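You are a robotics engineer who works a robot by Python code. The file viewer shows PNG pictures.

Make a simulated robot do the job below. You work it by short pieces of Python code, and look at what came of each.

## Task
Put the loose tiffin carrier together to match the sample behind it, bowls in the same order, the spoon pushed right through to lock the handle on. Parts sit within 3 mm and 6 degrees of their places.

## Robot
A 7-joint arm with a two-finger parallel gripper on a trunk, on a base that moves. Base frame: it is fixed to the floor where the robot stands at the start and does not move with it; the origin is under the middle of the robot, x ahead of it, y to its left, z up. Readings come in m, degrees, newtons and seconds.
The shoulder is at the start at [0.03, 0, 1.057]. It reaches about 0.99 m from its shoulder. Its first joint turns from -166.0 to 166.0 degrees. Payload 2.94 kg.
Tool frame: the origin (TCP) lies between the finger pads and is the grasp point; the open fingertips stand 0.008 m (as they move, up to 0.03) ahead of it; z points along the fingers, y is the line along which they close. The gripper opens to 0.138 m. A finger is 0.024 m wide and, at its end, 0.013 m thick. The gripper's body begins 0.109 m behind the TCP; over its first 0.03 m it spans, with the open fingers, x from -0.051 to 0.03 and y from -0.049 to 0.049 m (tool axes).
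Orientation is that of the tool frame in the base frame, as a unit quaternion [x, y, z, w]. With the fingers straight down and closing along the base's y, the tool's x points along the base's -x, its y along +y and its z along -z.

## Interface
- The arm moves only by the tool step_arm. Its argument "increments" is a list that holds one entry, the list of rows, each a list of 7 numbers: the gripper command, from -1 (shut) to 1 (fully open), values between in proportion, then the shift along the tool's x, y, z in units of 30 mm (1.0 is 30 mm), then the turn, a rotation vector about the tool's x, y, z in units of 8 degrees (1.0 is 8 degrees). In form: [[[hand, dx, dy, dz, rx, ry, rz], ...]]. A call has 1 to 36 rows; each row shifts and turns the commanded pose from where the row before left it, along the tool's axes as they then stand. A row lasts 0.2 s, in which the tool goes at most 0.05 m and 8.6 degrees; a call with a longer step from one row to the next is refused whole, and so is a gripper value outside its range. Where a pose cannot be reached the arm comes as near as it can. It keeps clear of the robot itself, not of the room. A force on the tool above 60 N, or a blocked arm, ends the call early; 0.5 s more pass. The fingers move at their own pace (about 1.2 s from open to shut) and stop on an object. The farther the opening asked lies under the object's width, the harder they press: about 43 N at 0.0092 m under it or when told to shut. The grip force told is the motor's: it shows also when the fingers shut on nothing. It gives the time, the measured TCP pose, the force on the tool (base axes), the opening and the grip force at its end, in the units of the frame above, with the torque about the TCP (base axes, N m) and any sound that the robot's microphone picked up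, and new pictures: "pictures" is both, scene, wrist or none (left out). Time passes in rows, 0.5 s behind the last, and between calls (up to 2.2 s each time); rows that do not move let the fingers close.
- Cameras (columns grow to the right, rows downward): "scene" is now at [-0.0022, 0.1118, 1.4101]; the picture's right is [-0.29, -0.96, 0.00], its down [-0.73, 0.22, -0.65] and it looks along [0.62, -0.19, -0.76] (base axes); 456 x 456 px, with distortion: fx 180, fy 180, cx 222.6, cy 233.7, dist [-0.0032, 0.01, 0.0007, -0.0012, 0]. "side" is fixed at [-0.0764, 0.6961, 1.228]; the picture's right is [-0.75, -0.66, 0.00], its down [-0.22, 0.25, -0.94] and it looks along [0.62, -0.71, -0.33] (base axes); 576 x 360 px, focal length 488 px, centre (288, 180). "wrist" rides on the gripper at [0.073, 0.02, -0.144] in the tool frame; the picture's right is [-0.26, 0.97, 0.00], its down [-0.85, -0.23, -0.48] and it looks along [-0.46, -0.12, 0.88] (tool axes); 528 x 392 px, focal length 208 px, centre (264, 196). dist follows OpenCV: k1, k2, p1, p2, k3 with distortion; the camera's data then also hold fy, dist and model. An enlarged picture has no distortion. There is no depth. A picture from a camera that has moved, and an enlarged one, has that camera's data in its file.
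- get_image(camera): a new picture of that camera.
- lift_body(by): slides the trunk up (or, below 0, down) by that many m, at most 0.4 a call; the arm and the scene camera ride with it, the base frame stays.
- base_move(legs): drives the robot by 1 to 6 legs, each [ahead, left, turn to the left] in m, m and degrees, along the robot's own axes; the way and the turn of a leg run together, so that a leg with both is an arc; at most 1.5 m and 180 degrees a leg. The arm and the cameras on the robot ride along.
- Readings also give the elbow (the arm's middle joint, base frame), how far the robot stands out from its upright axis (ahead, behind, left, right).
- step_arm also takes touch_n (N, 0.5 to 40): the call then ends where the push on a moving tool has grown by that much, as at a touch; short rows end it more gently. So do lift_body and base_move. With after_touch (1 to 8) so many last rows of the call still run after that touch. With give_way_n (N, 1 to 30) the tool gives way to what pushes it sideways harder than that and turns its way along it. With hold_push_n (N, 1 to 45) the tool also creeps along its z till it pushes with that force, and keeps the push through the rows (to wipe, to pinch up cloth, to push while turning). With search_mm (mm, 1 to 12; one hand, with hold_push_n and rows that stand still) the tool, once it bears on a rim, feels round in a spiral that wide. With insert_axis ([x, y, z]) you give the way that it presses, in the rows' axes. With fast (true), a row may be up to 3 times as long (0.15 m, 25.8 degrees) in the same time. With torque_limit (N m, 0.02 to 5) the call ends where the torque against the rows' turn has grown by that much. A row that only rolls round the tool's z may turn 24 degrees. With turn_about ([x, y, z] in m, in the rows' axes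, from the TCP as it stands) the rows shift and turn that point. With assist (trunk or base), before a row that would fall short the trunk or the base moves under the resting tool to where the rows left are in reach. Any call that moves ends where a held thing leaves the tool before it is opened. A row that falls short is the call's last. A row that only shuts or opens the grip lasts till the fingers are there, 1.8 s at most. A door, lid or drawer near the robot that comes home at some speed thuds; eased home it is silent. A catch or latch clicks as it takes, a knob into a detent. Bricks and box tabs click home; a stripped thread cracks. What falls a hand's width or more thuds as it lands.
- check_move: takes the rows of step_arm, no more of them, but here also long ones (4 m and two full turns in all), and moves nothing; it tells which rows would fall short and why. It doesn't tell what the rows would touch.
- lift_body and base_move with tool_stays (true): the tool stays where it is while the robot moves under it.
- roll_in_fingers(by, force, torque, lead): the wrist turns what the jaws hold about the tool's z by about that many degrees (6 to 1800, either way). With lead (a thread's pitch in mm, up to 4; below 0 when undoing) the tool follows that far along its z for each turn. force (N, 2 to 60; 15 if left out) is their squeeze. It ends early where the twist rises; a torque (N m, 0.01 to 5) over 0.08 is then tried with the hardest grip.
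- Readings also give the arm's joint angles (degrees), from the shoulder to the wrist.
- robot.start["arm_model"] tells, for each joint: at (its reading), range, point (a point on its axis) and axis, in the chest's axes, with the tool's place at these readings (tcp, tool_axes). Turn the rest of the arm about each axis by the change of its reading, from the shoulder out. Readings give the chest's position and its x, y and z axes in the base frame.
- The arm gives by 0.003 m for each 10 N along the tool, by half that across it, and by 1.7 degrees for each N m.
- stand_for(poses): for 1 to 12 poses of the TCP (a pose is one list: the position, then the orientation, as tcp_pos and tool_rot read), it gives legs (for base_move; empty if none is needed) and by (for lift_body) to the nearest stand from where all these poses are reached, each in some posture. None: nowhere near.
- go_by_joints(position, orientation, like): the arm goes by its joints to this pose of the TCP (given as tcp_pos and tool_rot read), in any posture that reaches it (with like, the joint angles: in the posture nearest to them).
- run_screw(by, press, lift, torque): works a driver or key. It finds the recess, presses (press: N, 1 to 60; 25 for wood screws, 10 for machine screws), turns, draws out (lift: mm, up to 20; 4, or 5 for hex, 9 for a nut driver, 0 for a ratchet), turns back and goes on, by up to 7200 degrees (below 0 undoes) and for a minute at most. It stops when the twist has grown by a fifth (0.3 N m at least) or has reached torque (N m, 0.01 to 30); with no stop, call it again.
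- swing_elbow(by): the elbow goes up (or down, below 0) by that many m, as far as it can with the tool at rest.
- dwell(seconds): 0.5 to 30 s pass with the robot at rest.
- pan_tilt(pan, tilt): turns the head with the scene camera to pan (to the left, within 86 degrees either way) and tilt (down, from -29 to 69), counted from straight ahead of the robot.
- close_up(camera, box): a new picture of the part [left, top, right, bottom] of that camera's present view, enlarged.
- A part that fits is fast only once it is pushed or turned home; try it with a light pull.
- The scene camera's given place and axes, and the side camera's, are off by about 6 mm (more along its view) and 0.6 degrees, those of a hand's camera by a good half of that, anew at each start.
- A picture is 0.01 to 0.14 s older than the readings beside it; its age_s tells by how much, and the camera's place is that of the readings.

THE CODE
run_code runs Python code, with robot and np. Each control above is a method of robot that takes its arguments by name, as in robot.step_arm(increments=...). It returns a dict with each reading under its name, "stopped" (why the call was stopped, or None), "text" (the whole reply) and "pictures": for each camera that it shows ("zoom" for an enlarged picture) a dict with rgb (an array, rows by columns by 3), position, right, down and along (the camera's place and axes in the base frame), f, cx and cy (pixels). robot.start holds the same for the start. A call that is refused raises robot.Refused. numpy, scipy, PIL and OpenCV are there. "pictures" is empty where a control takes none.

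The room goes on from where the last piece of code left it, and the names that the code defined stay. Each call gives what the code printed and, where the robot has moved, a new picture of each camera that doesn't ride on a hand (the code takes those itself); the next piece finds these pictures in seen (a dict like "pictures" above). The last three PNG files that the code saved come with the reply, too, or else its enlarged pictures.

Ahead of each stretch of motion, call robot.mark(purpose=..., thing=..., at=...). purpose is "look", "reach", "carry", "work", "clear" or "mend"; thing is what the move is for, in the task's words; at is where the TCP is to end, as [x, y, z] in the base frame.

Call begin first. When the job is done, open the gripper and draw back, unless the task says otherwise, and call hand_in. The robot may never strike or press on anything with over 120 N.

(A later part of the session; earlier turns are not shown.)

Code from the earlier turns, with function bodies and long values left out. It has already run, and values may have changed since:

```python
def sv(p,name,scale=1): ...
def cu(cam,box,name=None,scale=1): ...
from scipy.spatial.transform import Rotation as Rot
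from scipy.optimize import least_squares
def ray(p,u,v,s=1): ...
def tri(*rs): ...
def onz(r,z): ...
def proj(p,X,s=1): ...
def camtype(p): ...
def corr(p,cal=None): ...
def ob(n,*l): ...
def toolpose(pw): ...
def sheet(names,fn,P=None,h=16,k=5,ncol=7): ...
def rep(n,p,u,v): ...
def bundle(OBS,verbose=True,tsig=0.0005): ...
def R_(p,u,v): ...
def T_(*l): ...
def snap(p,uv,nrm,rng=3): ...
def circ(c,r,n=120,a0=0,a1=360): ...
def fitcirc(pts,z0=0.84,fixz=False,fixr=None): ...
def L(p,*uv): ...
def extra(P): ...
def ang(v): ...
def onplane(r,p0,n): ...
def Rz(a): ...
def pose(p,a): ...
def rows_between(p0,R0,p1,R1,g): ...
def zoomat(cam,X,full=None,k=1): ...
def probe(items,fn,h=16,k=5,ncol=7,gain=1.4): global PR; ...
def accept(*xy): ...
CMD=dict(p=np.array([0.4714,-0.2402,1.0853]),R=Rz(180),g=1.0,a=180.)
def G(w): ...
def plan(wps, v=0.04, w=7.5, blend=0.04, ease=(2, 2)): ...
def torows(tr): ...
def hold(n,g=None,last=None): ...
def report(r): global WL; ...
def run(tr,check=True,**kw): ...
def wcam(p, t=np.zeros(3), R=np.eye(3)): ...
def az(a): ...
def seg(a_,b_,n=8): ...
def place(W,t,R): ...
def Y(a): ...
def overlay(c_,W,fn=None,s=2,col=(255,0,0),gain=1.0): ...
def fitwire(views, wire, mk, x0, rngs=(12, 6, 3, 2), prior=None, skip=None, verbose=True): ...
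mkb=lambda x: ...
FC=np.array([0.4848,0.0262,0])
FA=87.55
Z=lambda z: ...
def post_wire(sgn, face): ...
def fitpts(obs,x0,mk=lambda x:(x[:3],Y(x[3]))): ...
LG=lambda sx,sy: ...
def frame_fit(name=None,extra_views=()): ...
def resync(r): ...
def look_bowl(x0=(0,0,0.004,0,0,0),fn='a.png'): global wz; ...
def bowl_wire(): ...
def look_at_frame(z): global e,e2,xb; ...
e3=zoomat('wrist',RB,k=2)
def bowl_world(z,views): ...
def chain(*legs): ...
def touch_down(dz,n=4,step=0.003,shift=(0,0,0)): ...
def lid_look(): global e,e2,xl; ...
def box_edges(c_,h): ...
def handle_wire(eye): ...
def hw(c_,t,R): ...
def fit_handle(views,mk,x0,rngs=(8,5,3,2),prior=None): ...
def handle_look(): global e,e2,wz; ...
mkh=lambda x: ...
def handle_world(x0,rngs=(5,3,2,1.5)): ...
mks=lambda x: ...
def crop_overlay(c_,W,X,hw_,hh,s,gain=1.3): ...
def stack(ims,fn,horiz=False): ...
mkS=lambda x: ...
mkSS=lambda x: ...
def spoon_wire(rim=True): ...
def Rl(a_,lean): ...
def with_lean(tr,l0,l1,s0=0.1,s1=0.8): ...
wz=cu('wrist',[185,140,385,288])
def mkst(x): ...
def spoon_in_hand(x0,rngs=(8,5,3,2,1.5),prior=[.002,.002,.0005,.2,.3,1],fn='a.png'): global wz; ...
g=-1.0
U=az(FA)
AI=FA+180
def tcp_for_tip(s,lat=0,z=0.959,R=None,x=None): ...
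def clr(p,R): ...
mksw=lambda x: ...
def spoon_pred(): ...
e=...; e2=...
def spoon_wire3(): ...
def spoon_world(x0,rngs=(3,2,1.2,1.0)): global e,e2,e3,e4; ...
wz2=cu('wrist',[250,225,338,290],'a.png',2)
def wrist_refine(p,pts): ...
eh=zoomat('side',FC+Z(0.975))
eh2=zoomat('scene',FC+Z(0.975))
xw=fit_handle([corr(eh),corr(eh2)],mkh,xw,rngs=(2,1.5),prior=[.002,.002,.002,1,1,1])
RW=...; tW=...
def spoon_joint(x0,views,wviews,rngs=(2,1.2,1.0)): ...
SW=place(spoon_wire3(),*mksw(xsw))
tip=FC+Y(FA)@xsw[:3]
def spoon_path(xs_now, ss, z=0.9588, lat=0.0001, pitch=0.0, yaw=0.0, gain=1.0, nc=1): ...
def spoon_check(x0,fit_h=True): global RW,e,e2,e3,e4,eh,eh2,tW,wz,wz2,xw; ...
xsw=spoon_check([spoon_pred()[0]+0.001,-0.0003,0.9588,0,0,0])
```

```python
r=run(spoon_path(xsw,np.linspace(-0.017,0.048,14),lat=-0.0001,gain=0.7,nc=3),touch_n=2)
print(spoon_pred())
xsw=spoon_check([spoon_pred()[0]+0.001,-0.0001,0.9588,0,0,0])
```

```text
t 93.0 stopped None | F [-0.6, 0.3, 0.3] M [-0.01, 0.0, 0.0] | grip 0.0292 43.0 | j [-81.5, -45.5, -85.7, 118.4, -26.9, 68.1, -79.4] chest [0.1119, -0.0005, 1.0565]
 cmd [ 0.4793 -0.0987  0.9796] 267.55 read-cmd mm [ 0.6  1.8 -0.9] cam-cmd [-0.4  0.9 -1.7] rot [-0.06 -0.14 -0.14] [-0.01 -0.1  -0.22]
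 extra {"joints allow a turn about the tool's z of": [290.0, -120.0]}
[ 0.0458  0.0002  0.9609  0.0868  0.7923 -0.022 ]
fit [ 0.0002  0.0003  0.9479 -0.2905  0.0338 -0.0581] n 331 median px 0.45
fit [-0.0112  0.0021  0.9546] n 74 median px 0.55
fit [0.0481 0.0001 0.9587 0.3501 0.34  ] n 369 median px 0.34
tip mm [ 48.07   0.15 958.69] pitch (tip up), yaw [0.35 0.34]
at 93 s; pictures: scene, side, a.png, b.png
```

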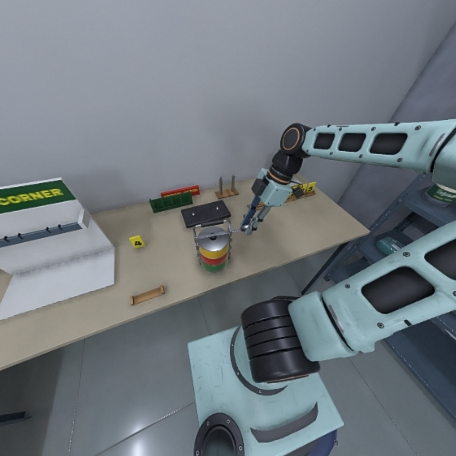

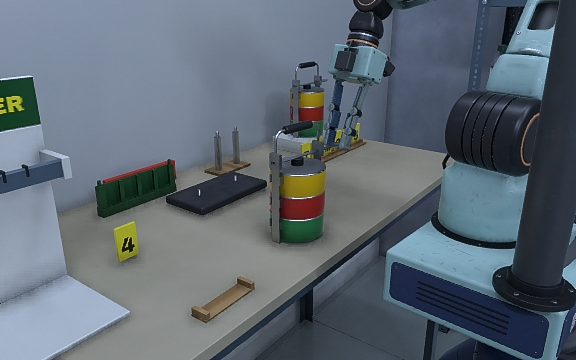

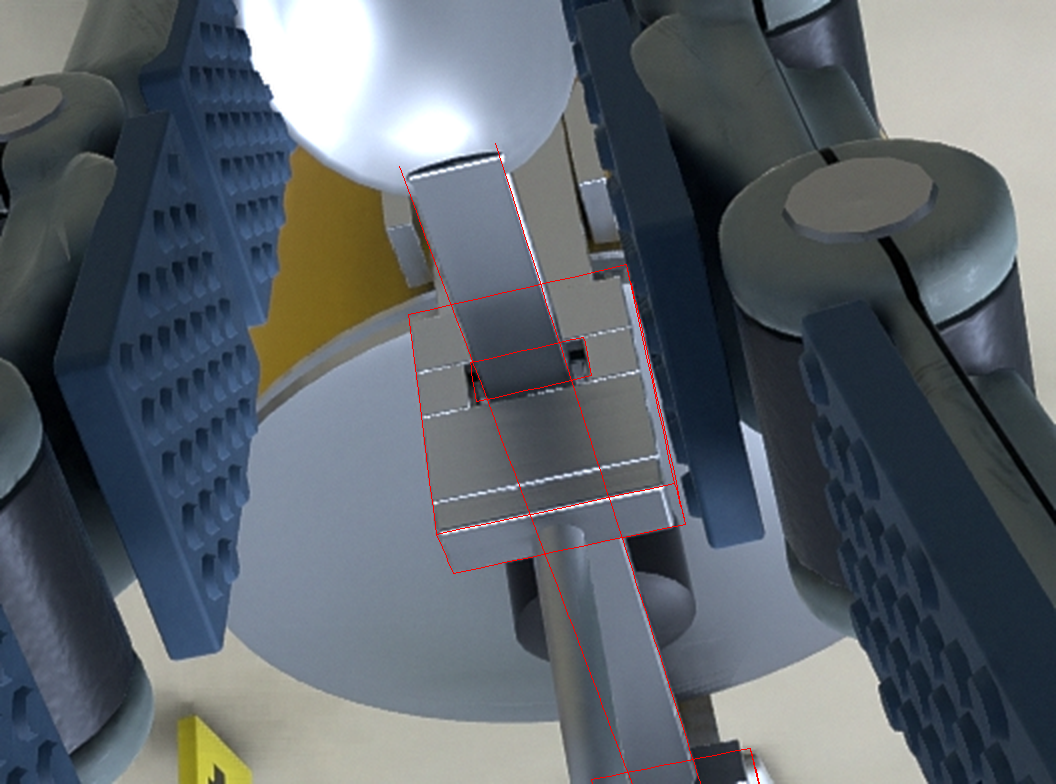

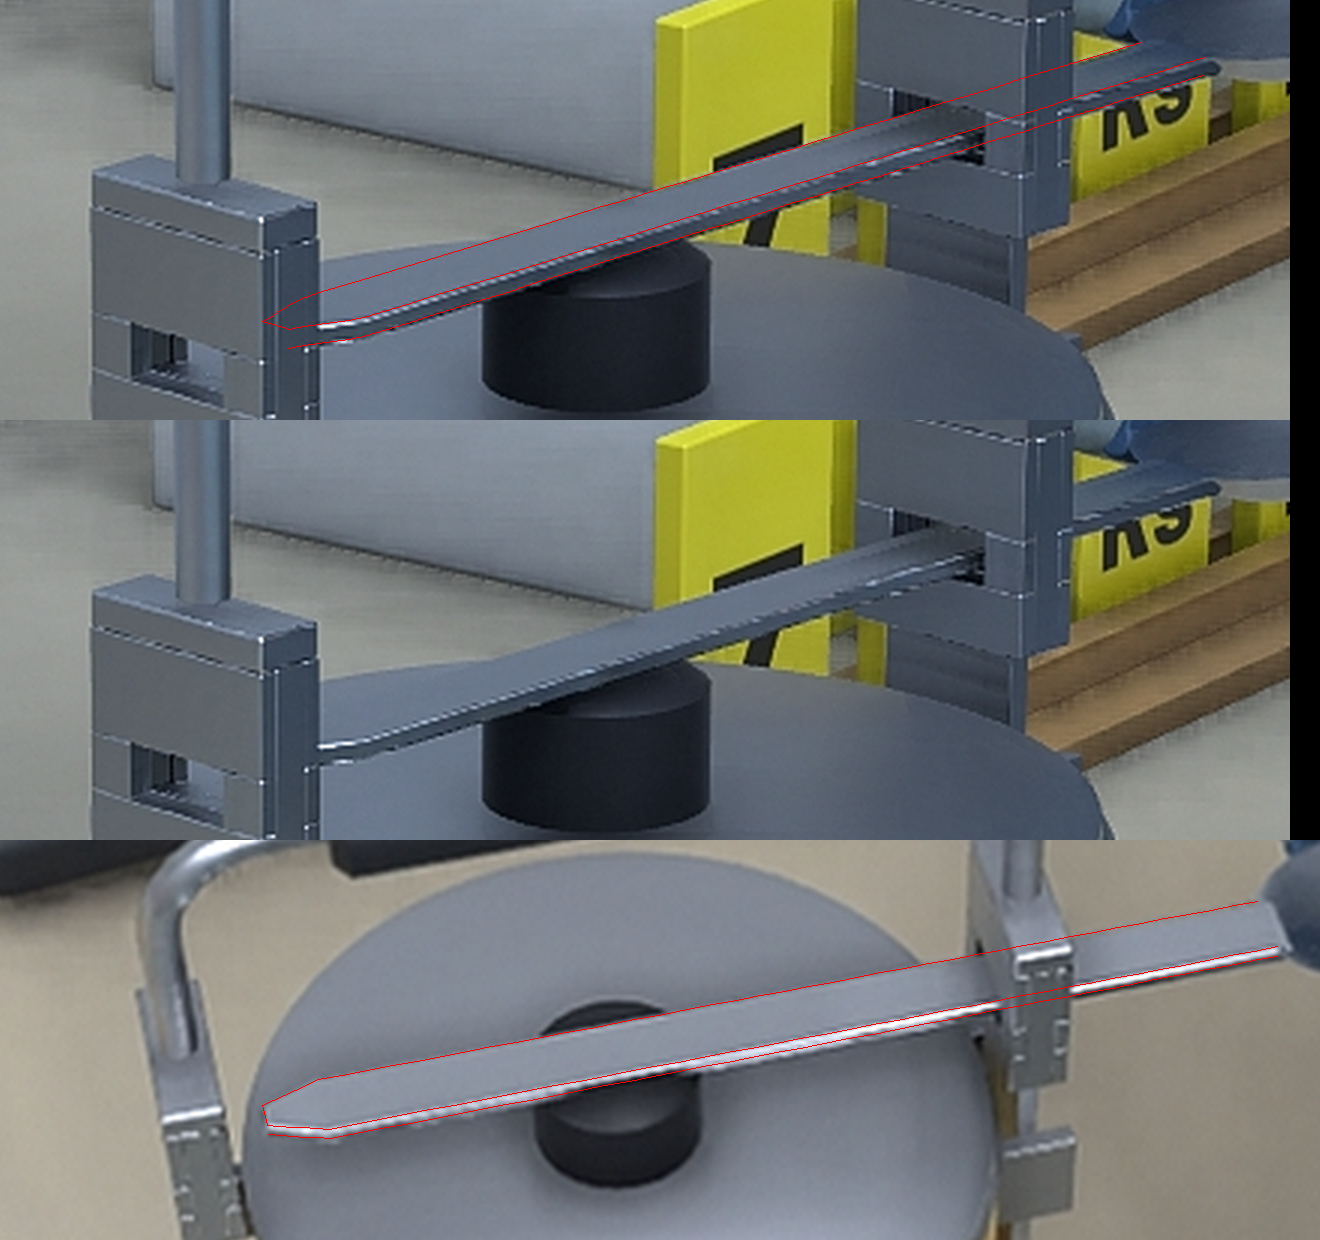

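```python
xsw[4:]=[0.2,0.1]
r=run(spoon_path(xsw,[0.051,0.054,0.057,0.061,0.065,0.069,0.073,0.0755],lat=0.0001,nc=3),touch_n=2)
print(spoon_pred())
def final_look(s0):
    global eh,eh2,xw
    eh=zoomat('side',FC+Z(0.965),k=1.1);eh2=zoomat('scene',FC+Z(0.965))
    xw=fit_handle([corr(eh),corr(eh2)],mkh,xw,rngs=(4,2,1.5),prior=[.002,.002,.002,1,1,1])
    x=spoon_joint(np.array(s0,float),[eh,eh2],[],rngs=(3,2,1.2,1))
    SW=place(spoon_wire3()+spoon_wire()[5:],*mksw(x))
    overlay(corr(eh),SW,'a.png',gain=1.3);overlay(corr(eh2),SW,'b.png',s=3);return x
xsw=final_look([spoon_pred()[0]+0.001,0,0.9588,0,0,0])
```

```text
t 94.9 stopped None | F [-0.1, 0.3, 0.1] M [-0.03, -0.05, -0.02] | grip 0.0292 42.8 | j [-82.8, -44.0, -84.3, 120.3, -25.6, 66.0, -76.6] chest [0.1119, -0.0005, 1.0565]
 cmd [ 0.4802 -0.0713  0.9803] 267.55 read-cmd mm [0.2 1.4 0.4] cam-cmd [ 0.9  1.1 -1.1] rot [ 0.14 -0.15 -0.04] [ 0.13 -0.16 -0.11]
 extra {"joints allow a turn about the tool's z of": [290.0, -120.0]}
[ 0.0732  0.      0.9624  0.1413  0.7437 -0.0119]
fit [ 0.0014  0.0005  0.9479 -0.1937  0.0329 -0.0573] n 329 median px 0.5
fit [ 0.0742 -0.0012  0.9594  0.1442 -0.2162] n 141 median px 0.38
tip mm [ 74.18  -1.22 959.38] pitch (tip up), yaw [ 0.14 -0.22]
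at 95 s; pictures: scene, side, a.png, b.png
```

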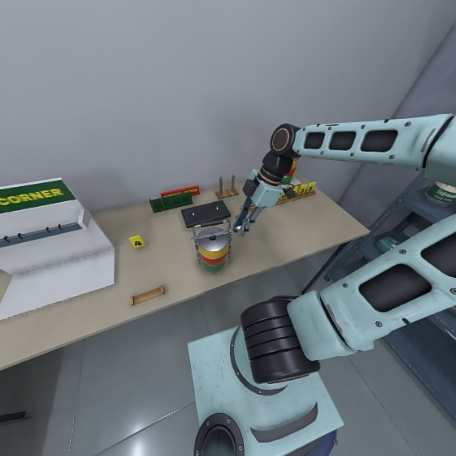

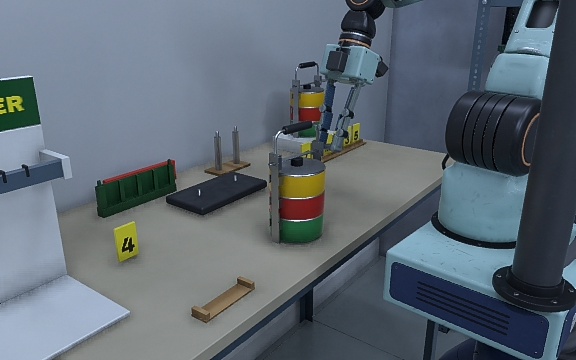

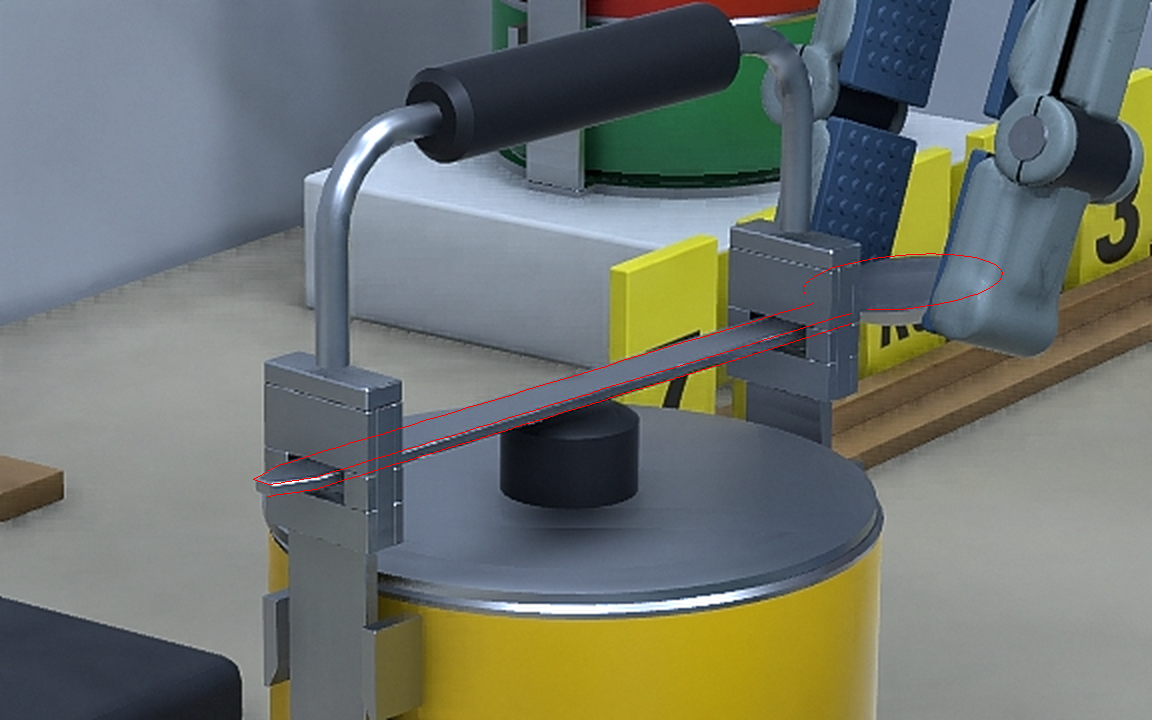

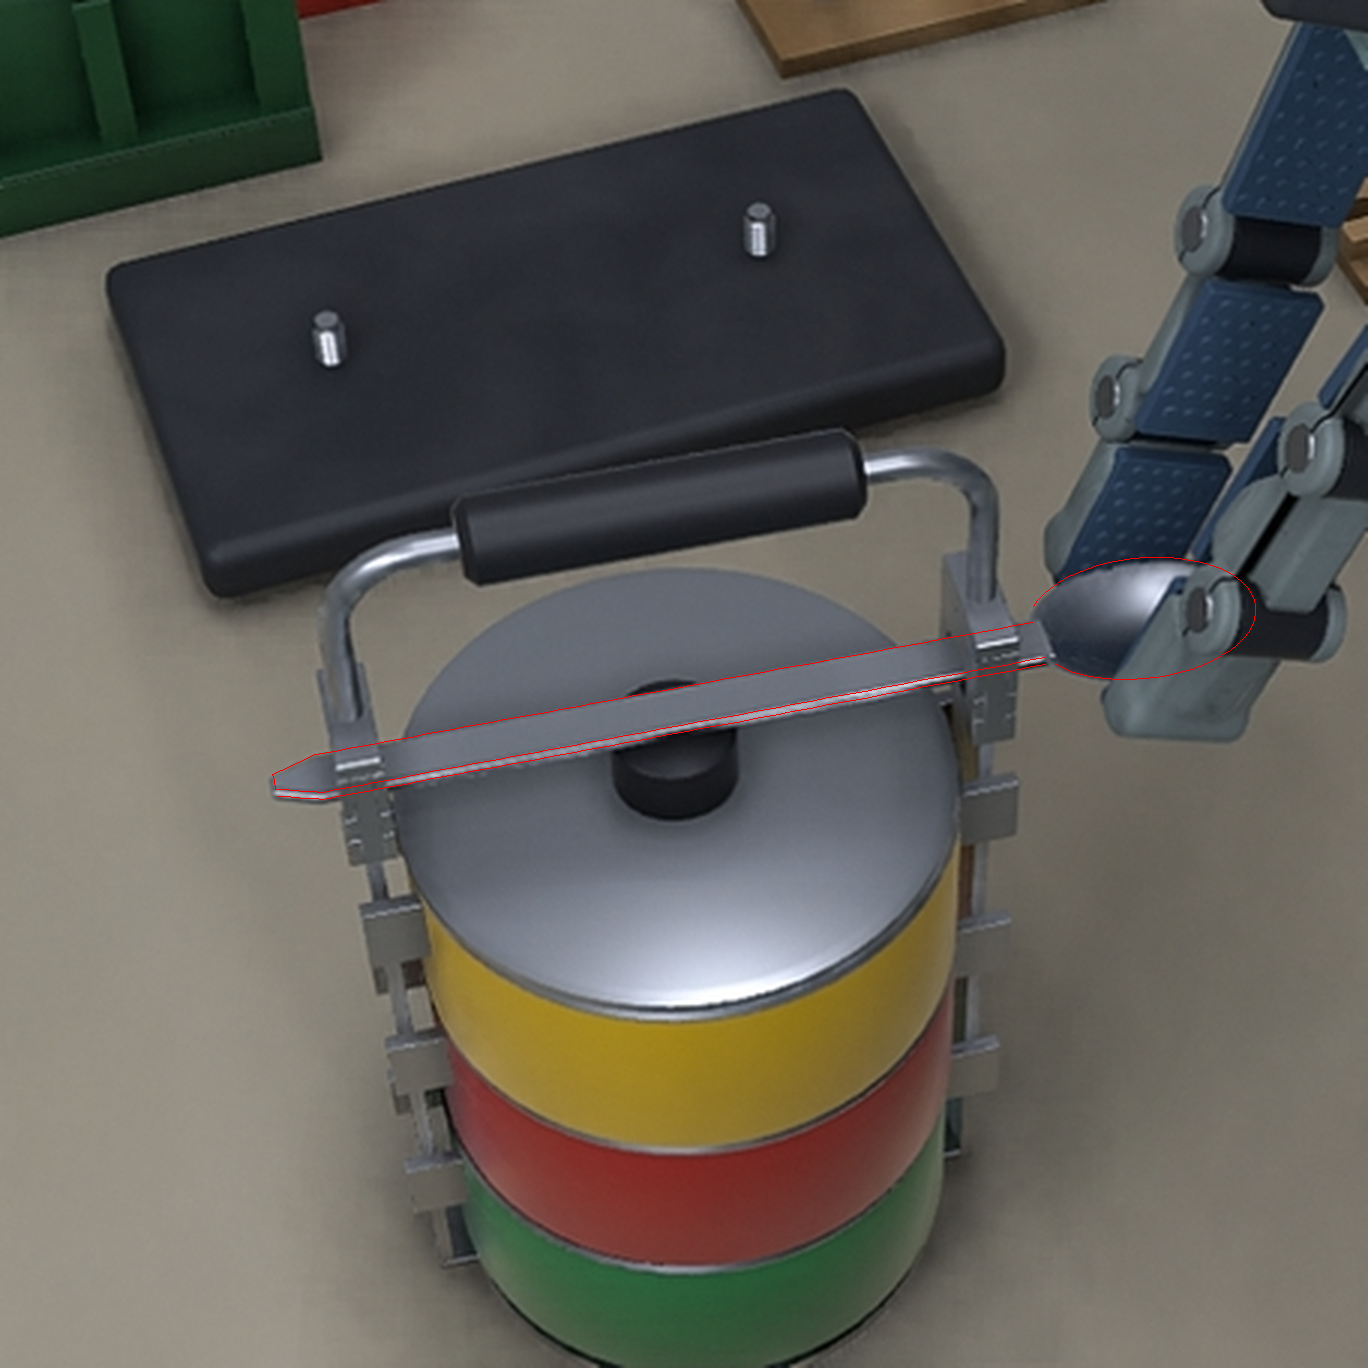

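```python
d=0.0021*U+0.0005*az(FA+90)-Z(0.0012)
r=run([(CMD['p']+d*k,CMD['R'],g,CMD['a']) for k in(0.5,1)],touch_n=2)
xsw=final_look([0.0763,-0.0003,0.9584,0,0,0])
print('tip from the handle centre',(xsw[0]-xw[0])*1000)
```

```text
t 95.6 stopped None | F [0.5, -0.2, -0.1] M [0.01, -0.03, 0.04] | grip 0.0292 42.7 | j [-83.1, -43.5, -84.3, 120.6, -25.6, 65.7, -76.2] chest [0.1119, -0.0005, 1.0565]
 cmd [ 0.4798 -0.0691  0.9791] 267.55 read-cmd mm [ 0.8  1.4 -0.3] cam-cmd [1.7 1.1 0.1] rot [-0.2  -0.13 -0.12] [-0.29 -0.08 -0.06]
 extra {"joints allow a turn about the tool's z of": [290.0, -120.0]}
fit [ 0.0014  0.0004  0.9479 -0.1429  0.1247 -0.0134] n 332 median px 0.5
fit [ 0.0768 -0.0005  0.9571 -0.4346 -0.065 ] n 137 median px 0.34
tip mm [ 76.78  -0.45 957.12] pitch (tip up), yaw [-0.43 -0.06]
tip from the handle centre 75.4151567559823
at 96 s; pictures: scene, side, a.png, b.png
```

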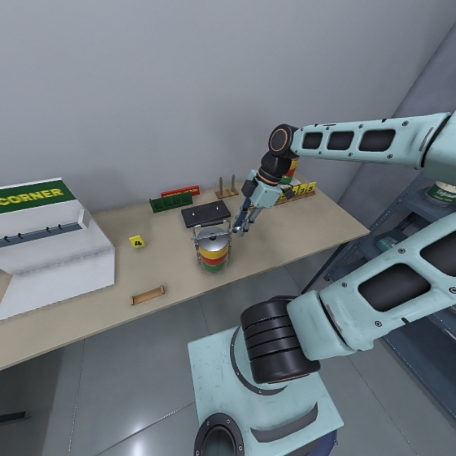

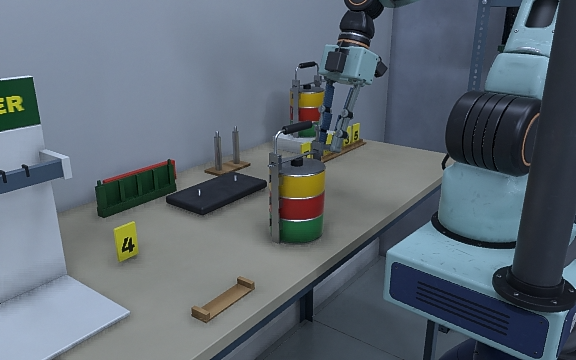

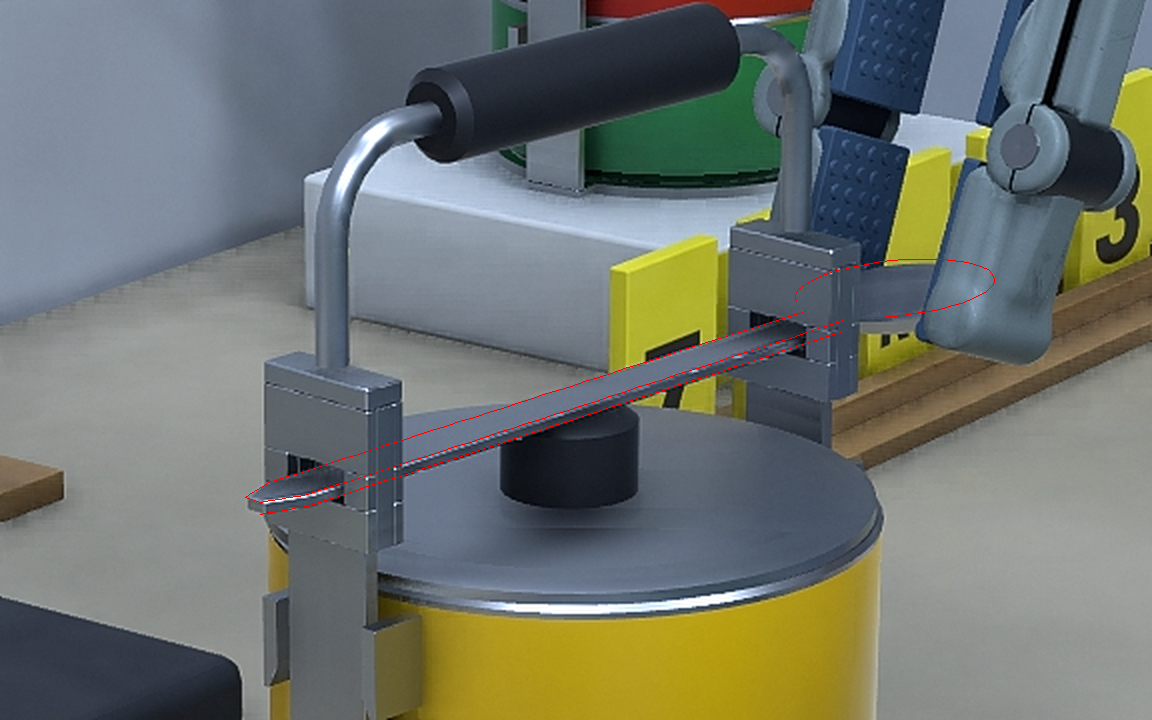

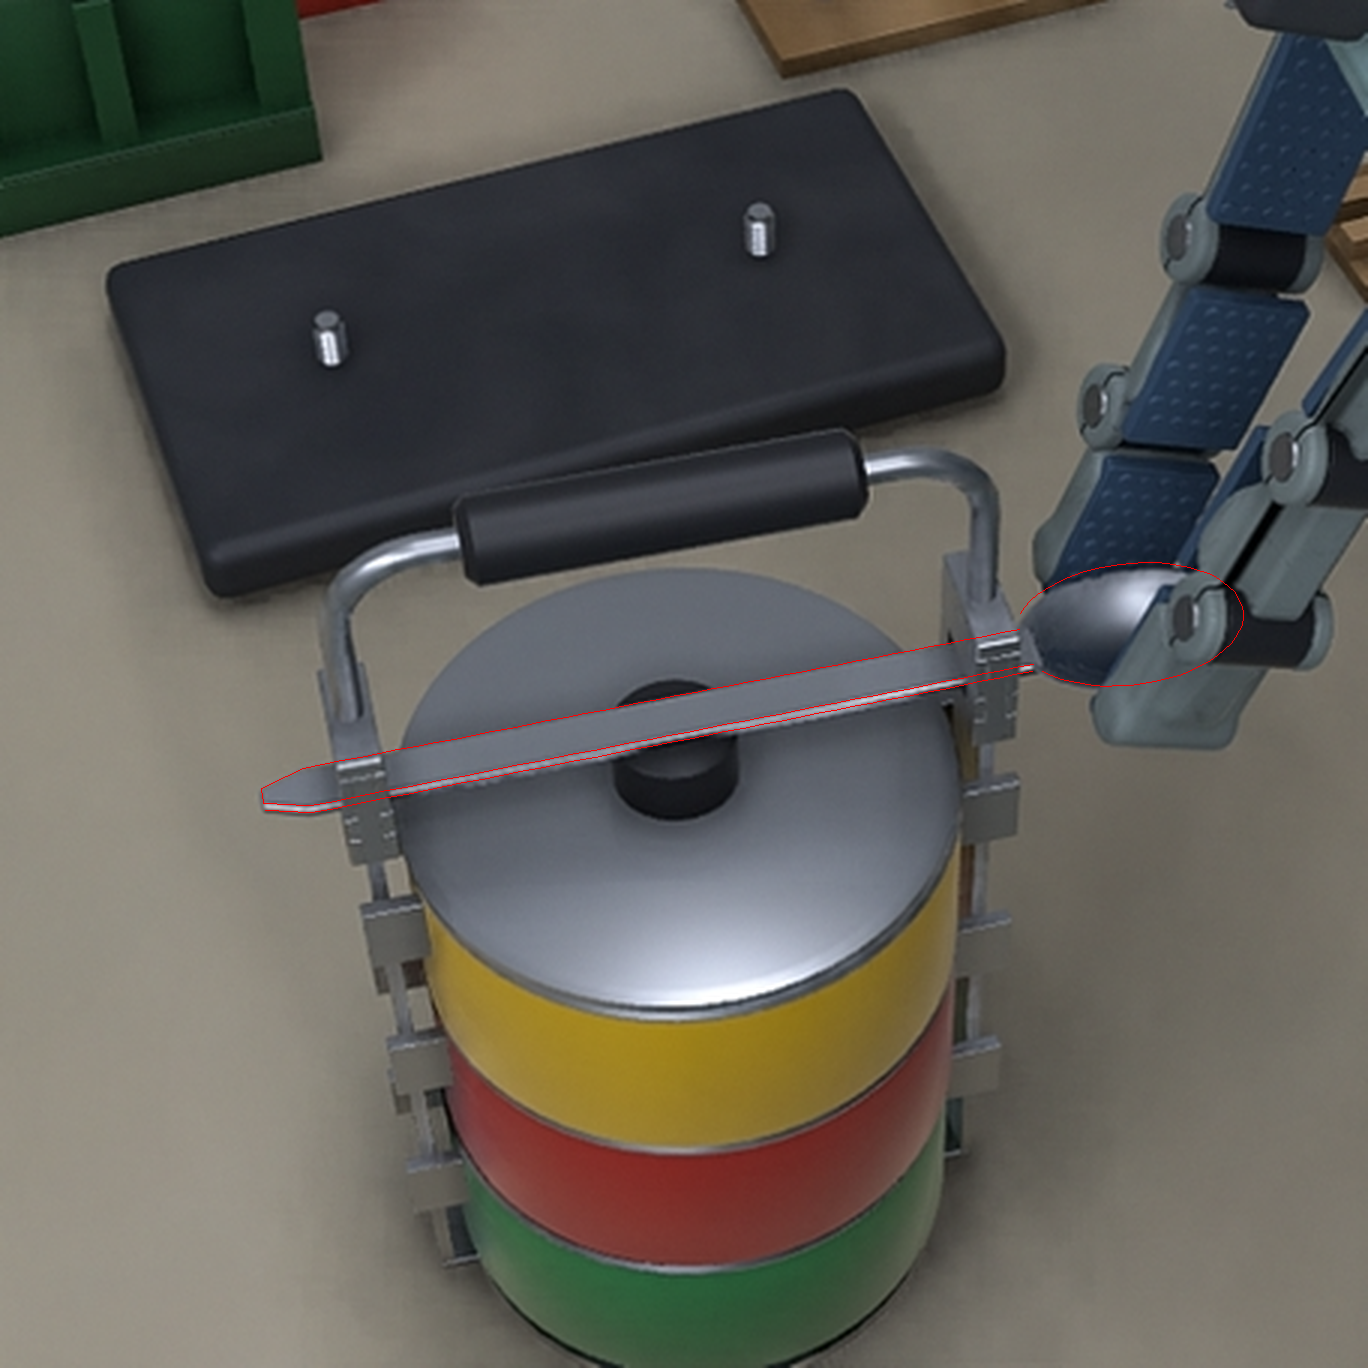

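```python
END=CMD['p']-0.085*U+Z(0.085)
robot.mark(purpose='clear',thing='spoon',at=END.tolist())
tr=hold(1,G(0.06))
for k,w_ in zip([0.08,0.25,0.5,0.75,0.92,1],[0.075,0.095,0.115,0.138,0.138,0.138]):
    tr.append((CMD['p']+(END-CMD['p'])*k,CMD['R'],G(w_),CMD['a']))
r=run(tr)
xsw=final_look([0.0765,-0.0003,0.9574,0,0,0])
print('tip from the handle centre',(xsw[0]-xw[0])*1000)
ea=zoomat('side',FC+Z(0.85),k=1.3);eb=zoomat('scene',FC+Z(0.90))
th,Rh=mkh(xw);C=np.r_[th[:2],0]
W=[circ(C+Z(0.803),0.052),circ(C+Z(0.9409),0.0531)]
for z in(0.85,0.8942,0.9385): W+=place(bowl_wire()[1:]+[circ((0,0,0),0.053,60,0,180)],C+Z(z),Y(FA))
overlay(corr(eb),W,'b.png',s=3)
ec=cu('side',[205,50,405,250]);stack([overlay(corr(ea),W),overlay(corr(ec),[])],'c.png')
```

```text
t 97.8 stopped None | F [0.2, -0.2, 0.2] M [-0.03, 0.04, -0.01] | grip 0.1381 0.1 | j [-77.6, -44.6, -80.5, 104.3, -23.7, 84.4, -84.7] chest [0.1119, -0.0006, 1.0565]
 cmd [ 0.4761 -0.1541  1.0641] 267.55 read-cmd mm [-1.5  1.5 -0.3] cam-cmd [1.3 0.5 0.5] rot [-0.03  0.19 -0.06] [-0.23  0.12 -0.24]
 extra {"joints allow a turn about the tool's z of": [290.0, -120.0]}
fit [ 0.0014  0.0006  0.9479 -0.1395  0.0498 -0.0633] n 331 median px 0.47
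fit [ 0.0772 -0.0004  0.9572 -0.2271 -0.0852] n 151 median px 0.29
tip mm [ 77.23  -0.35 957.21] pitch (tip up), yaw [-0.23 -0.09]
tip from the handle centre 75.78207955250741
at 98 s; pictures: scene, side, a.png, b.png, c.png
```

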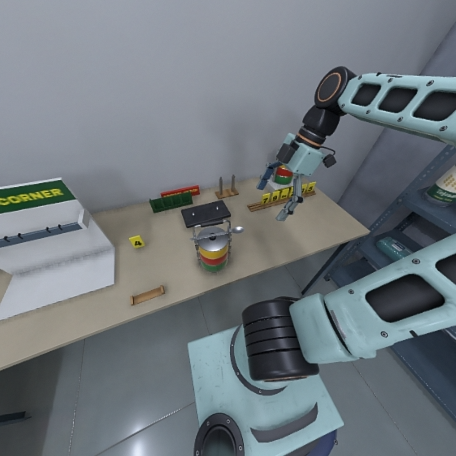

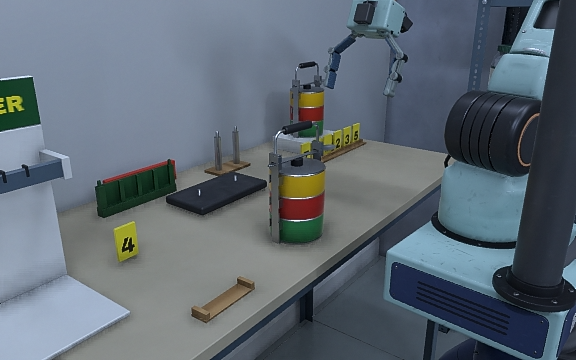

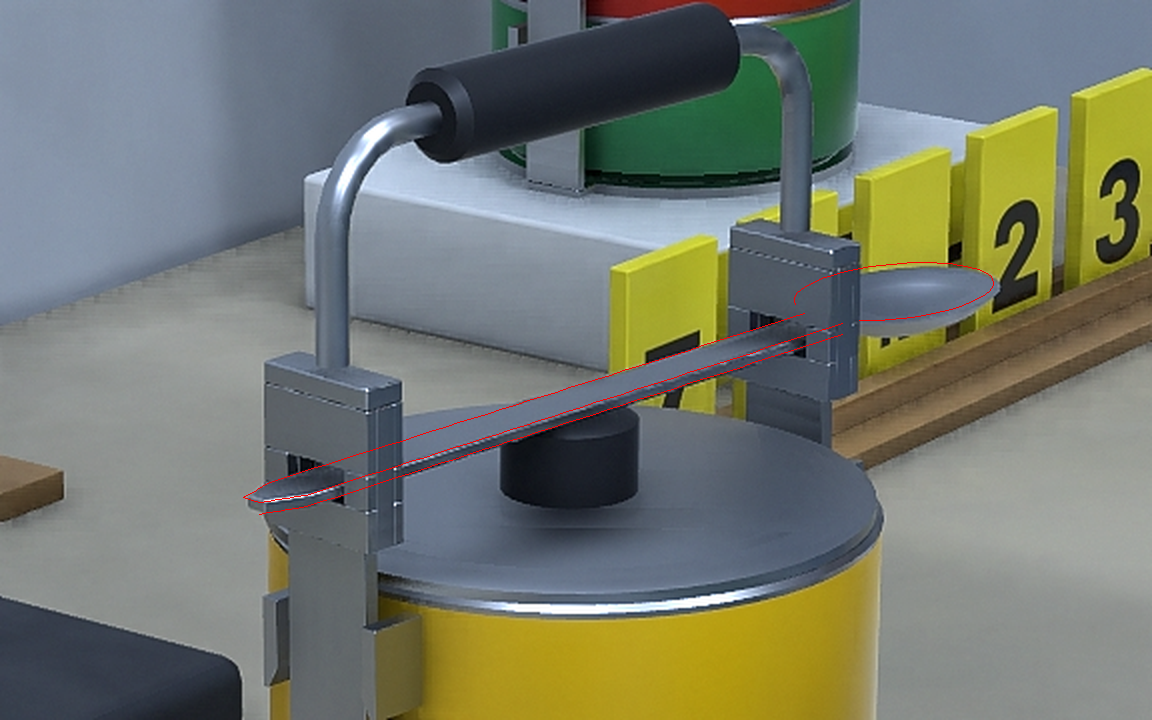

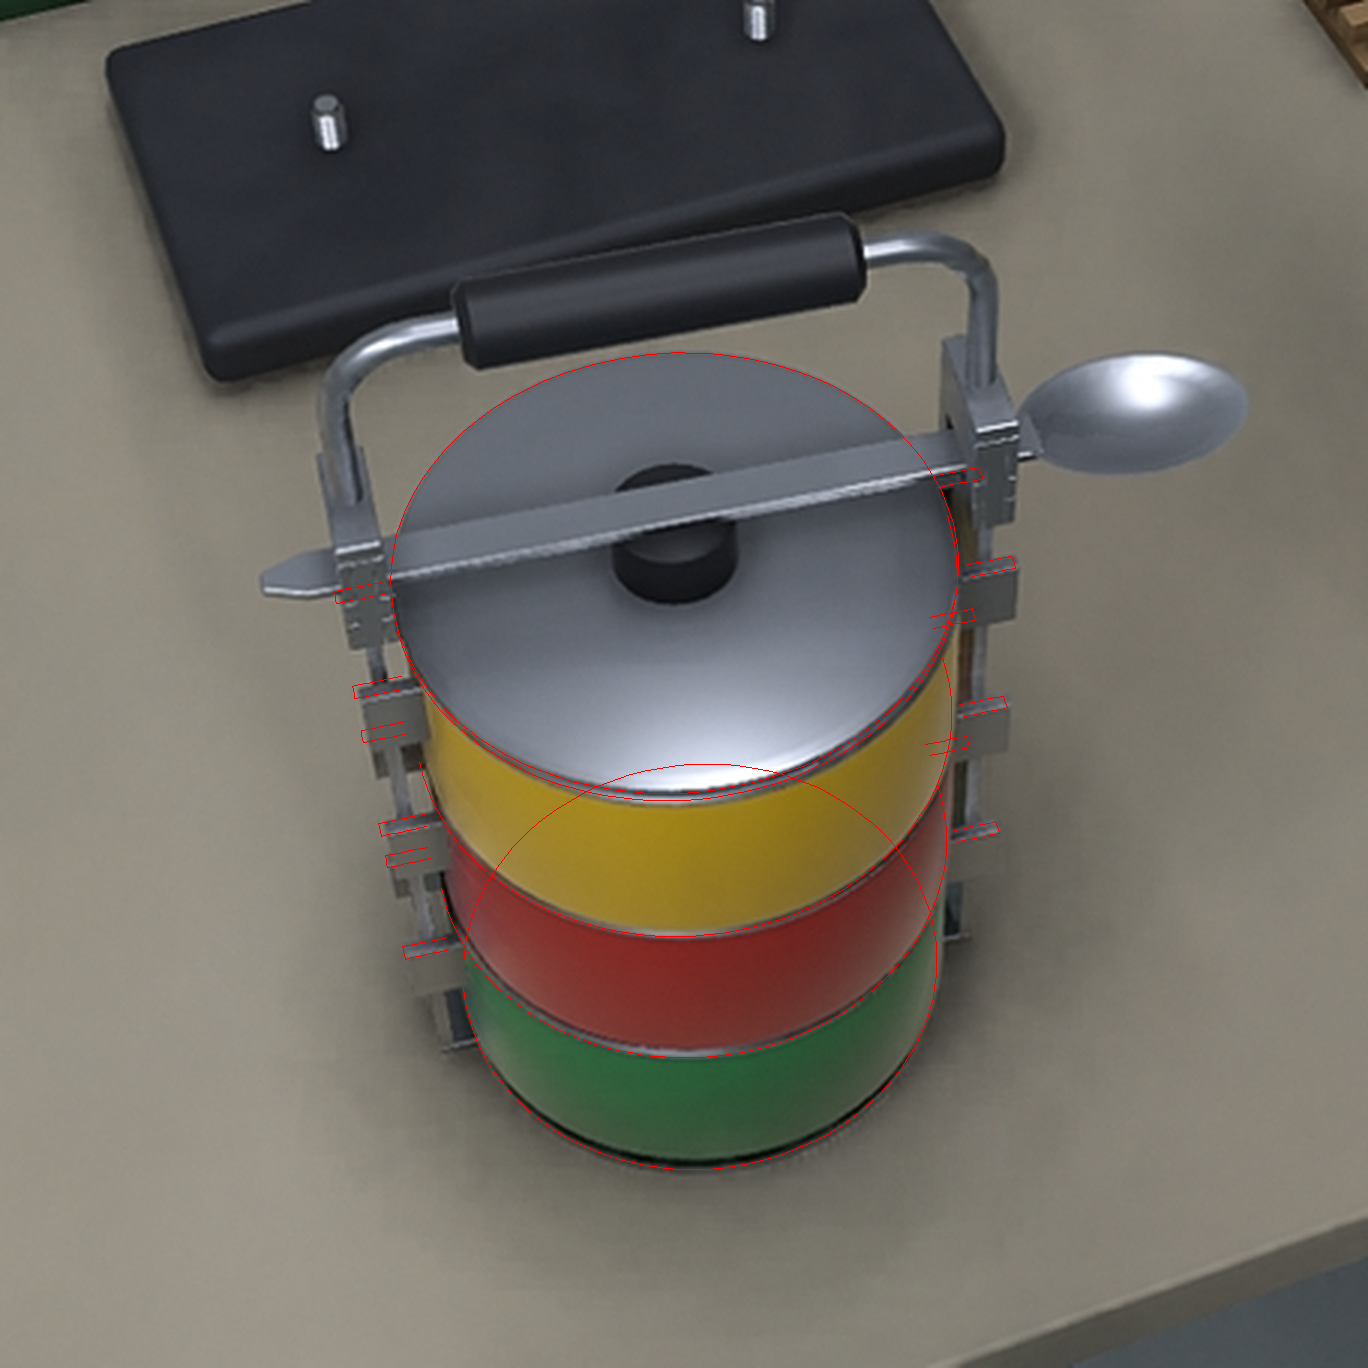

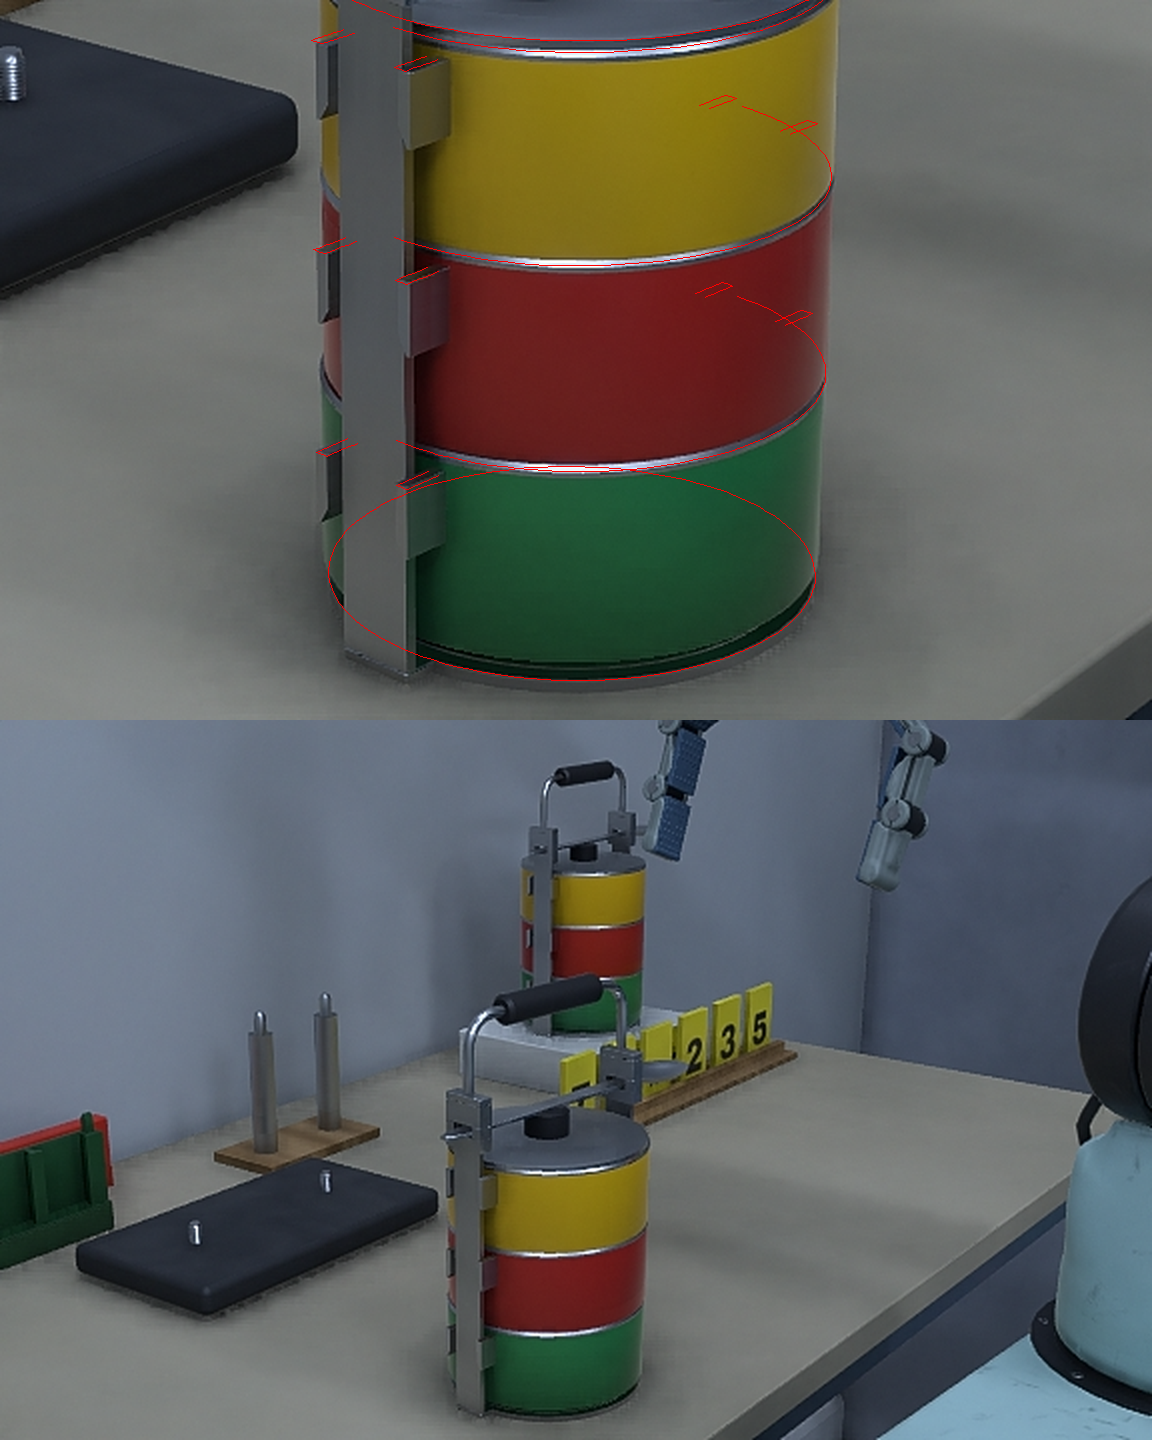

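Request:
hand_in()

```text
Handed in.
```

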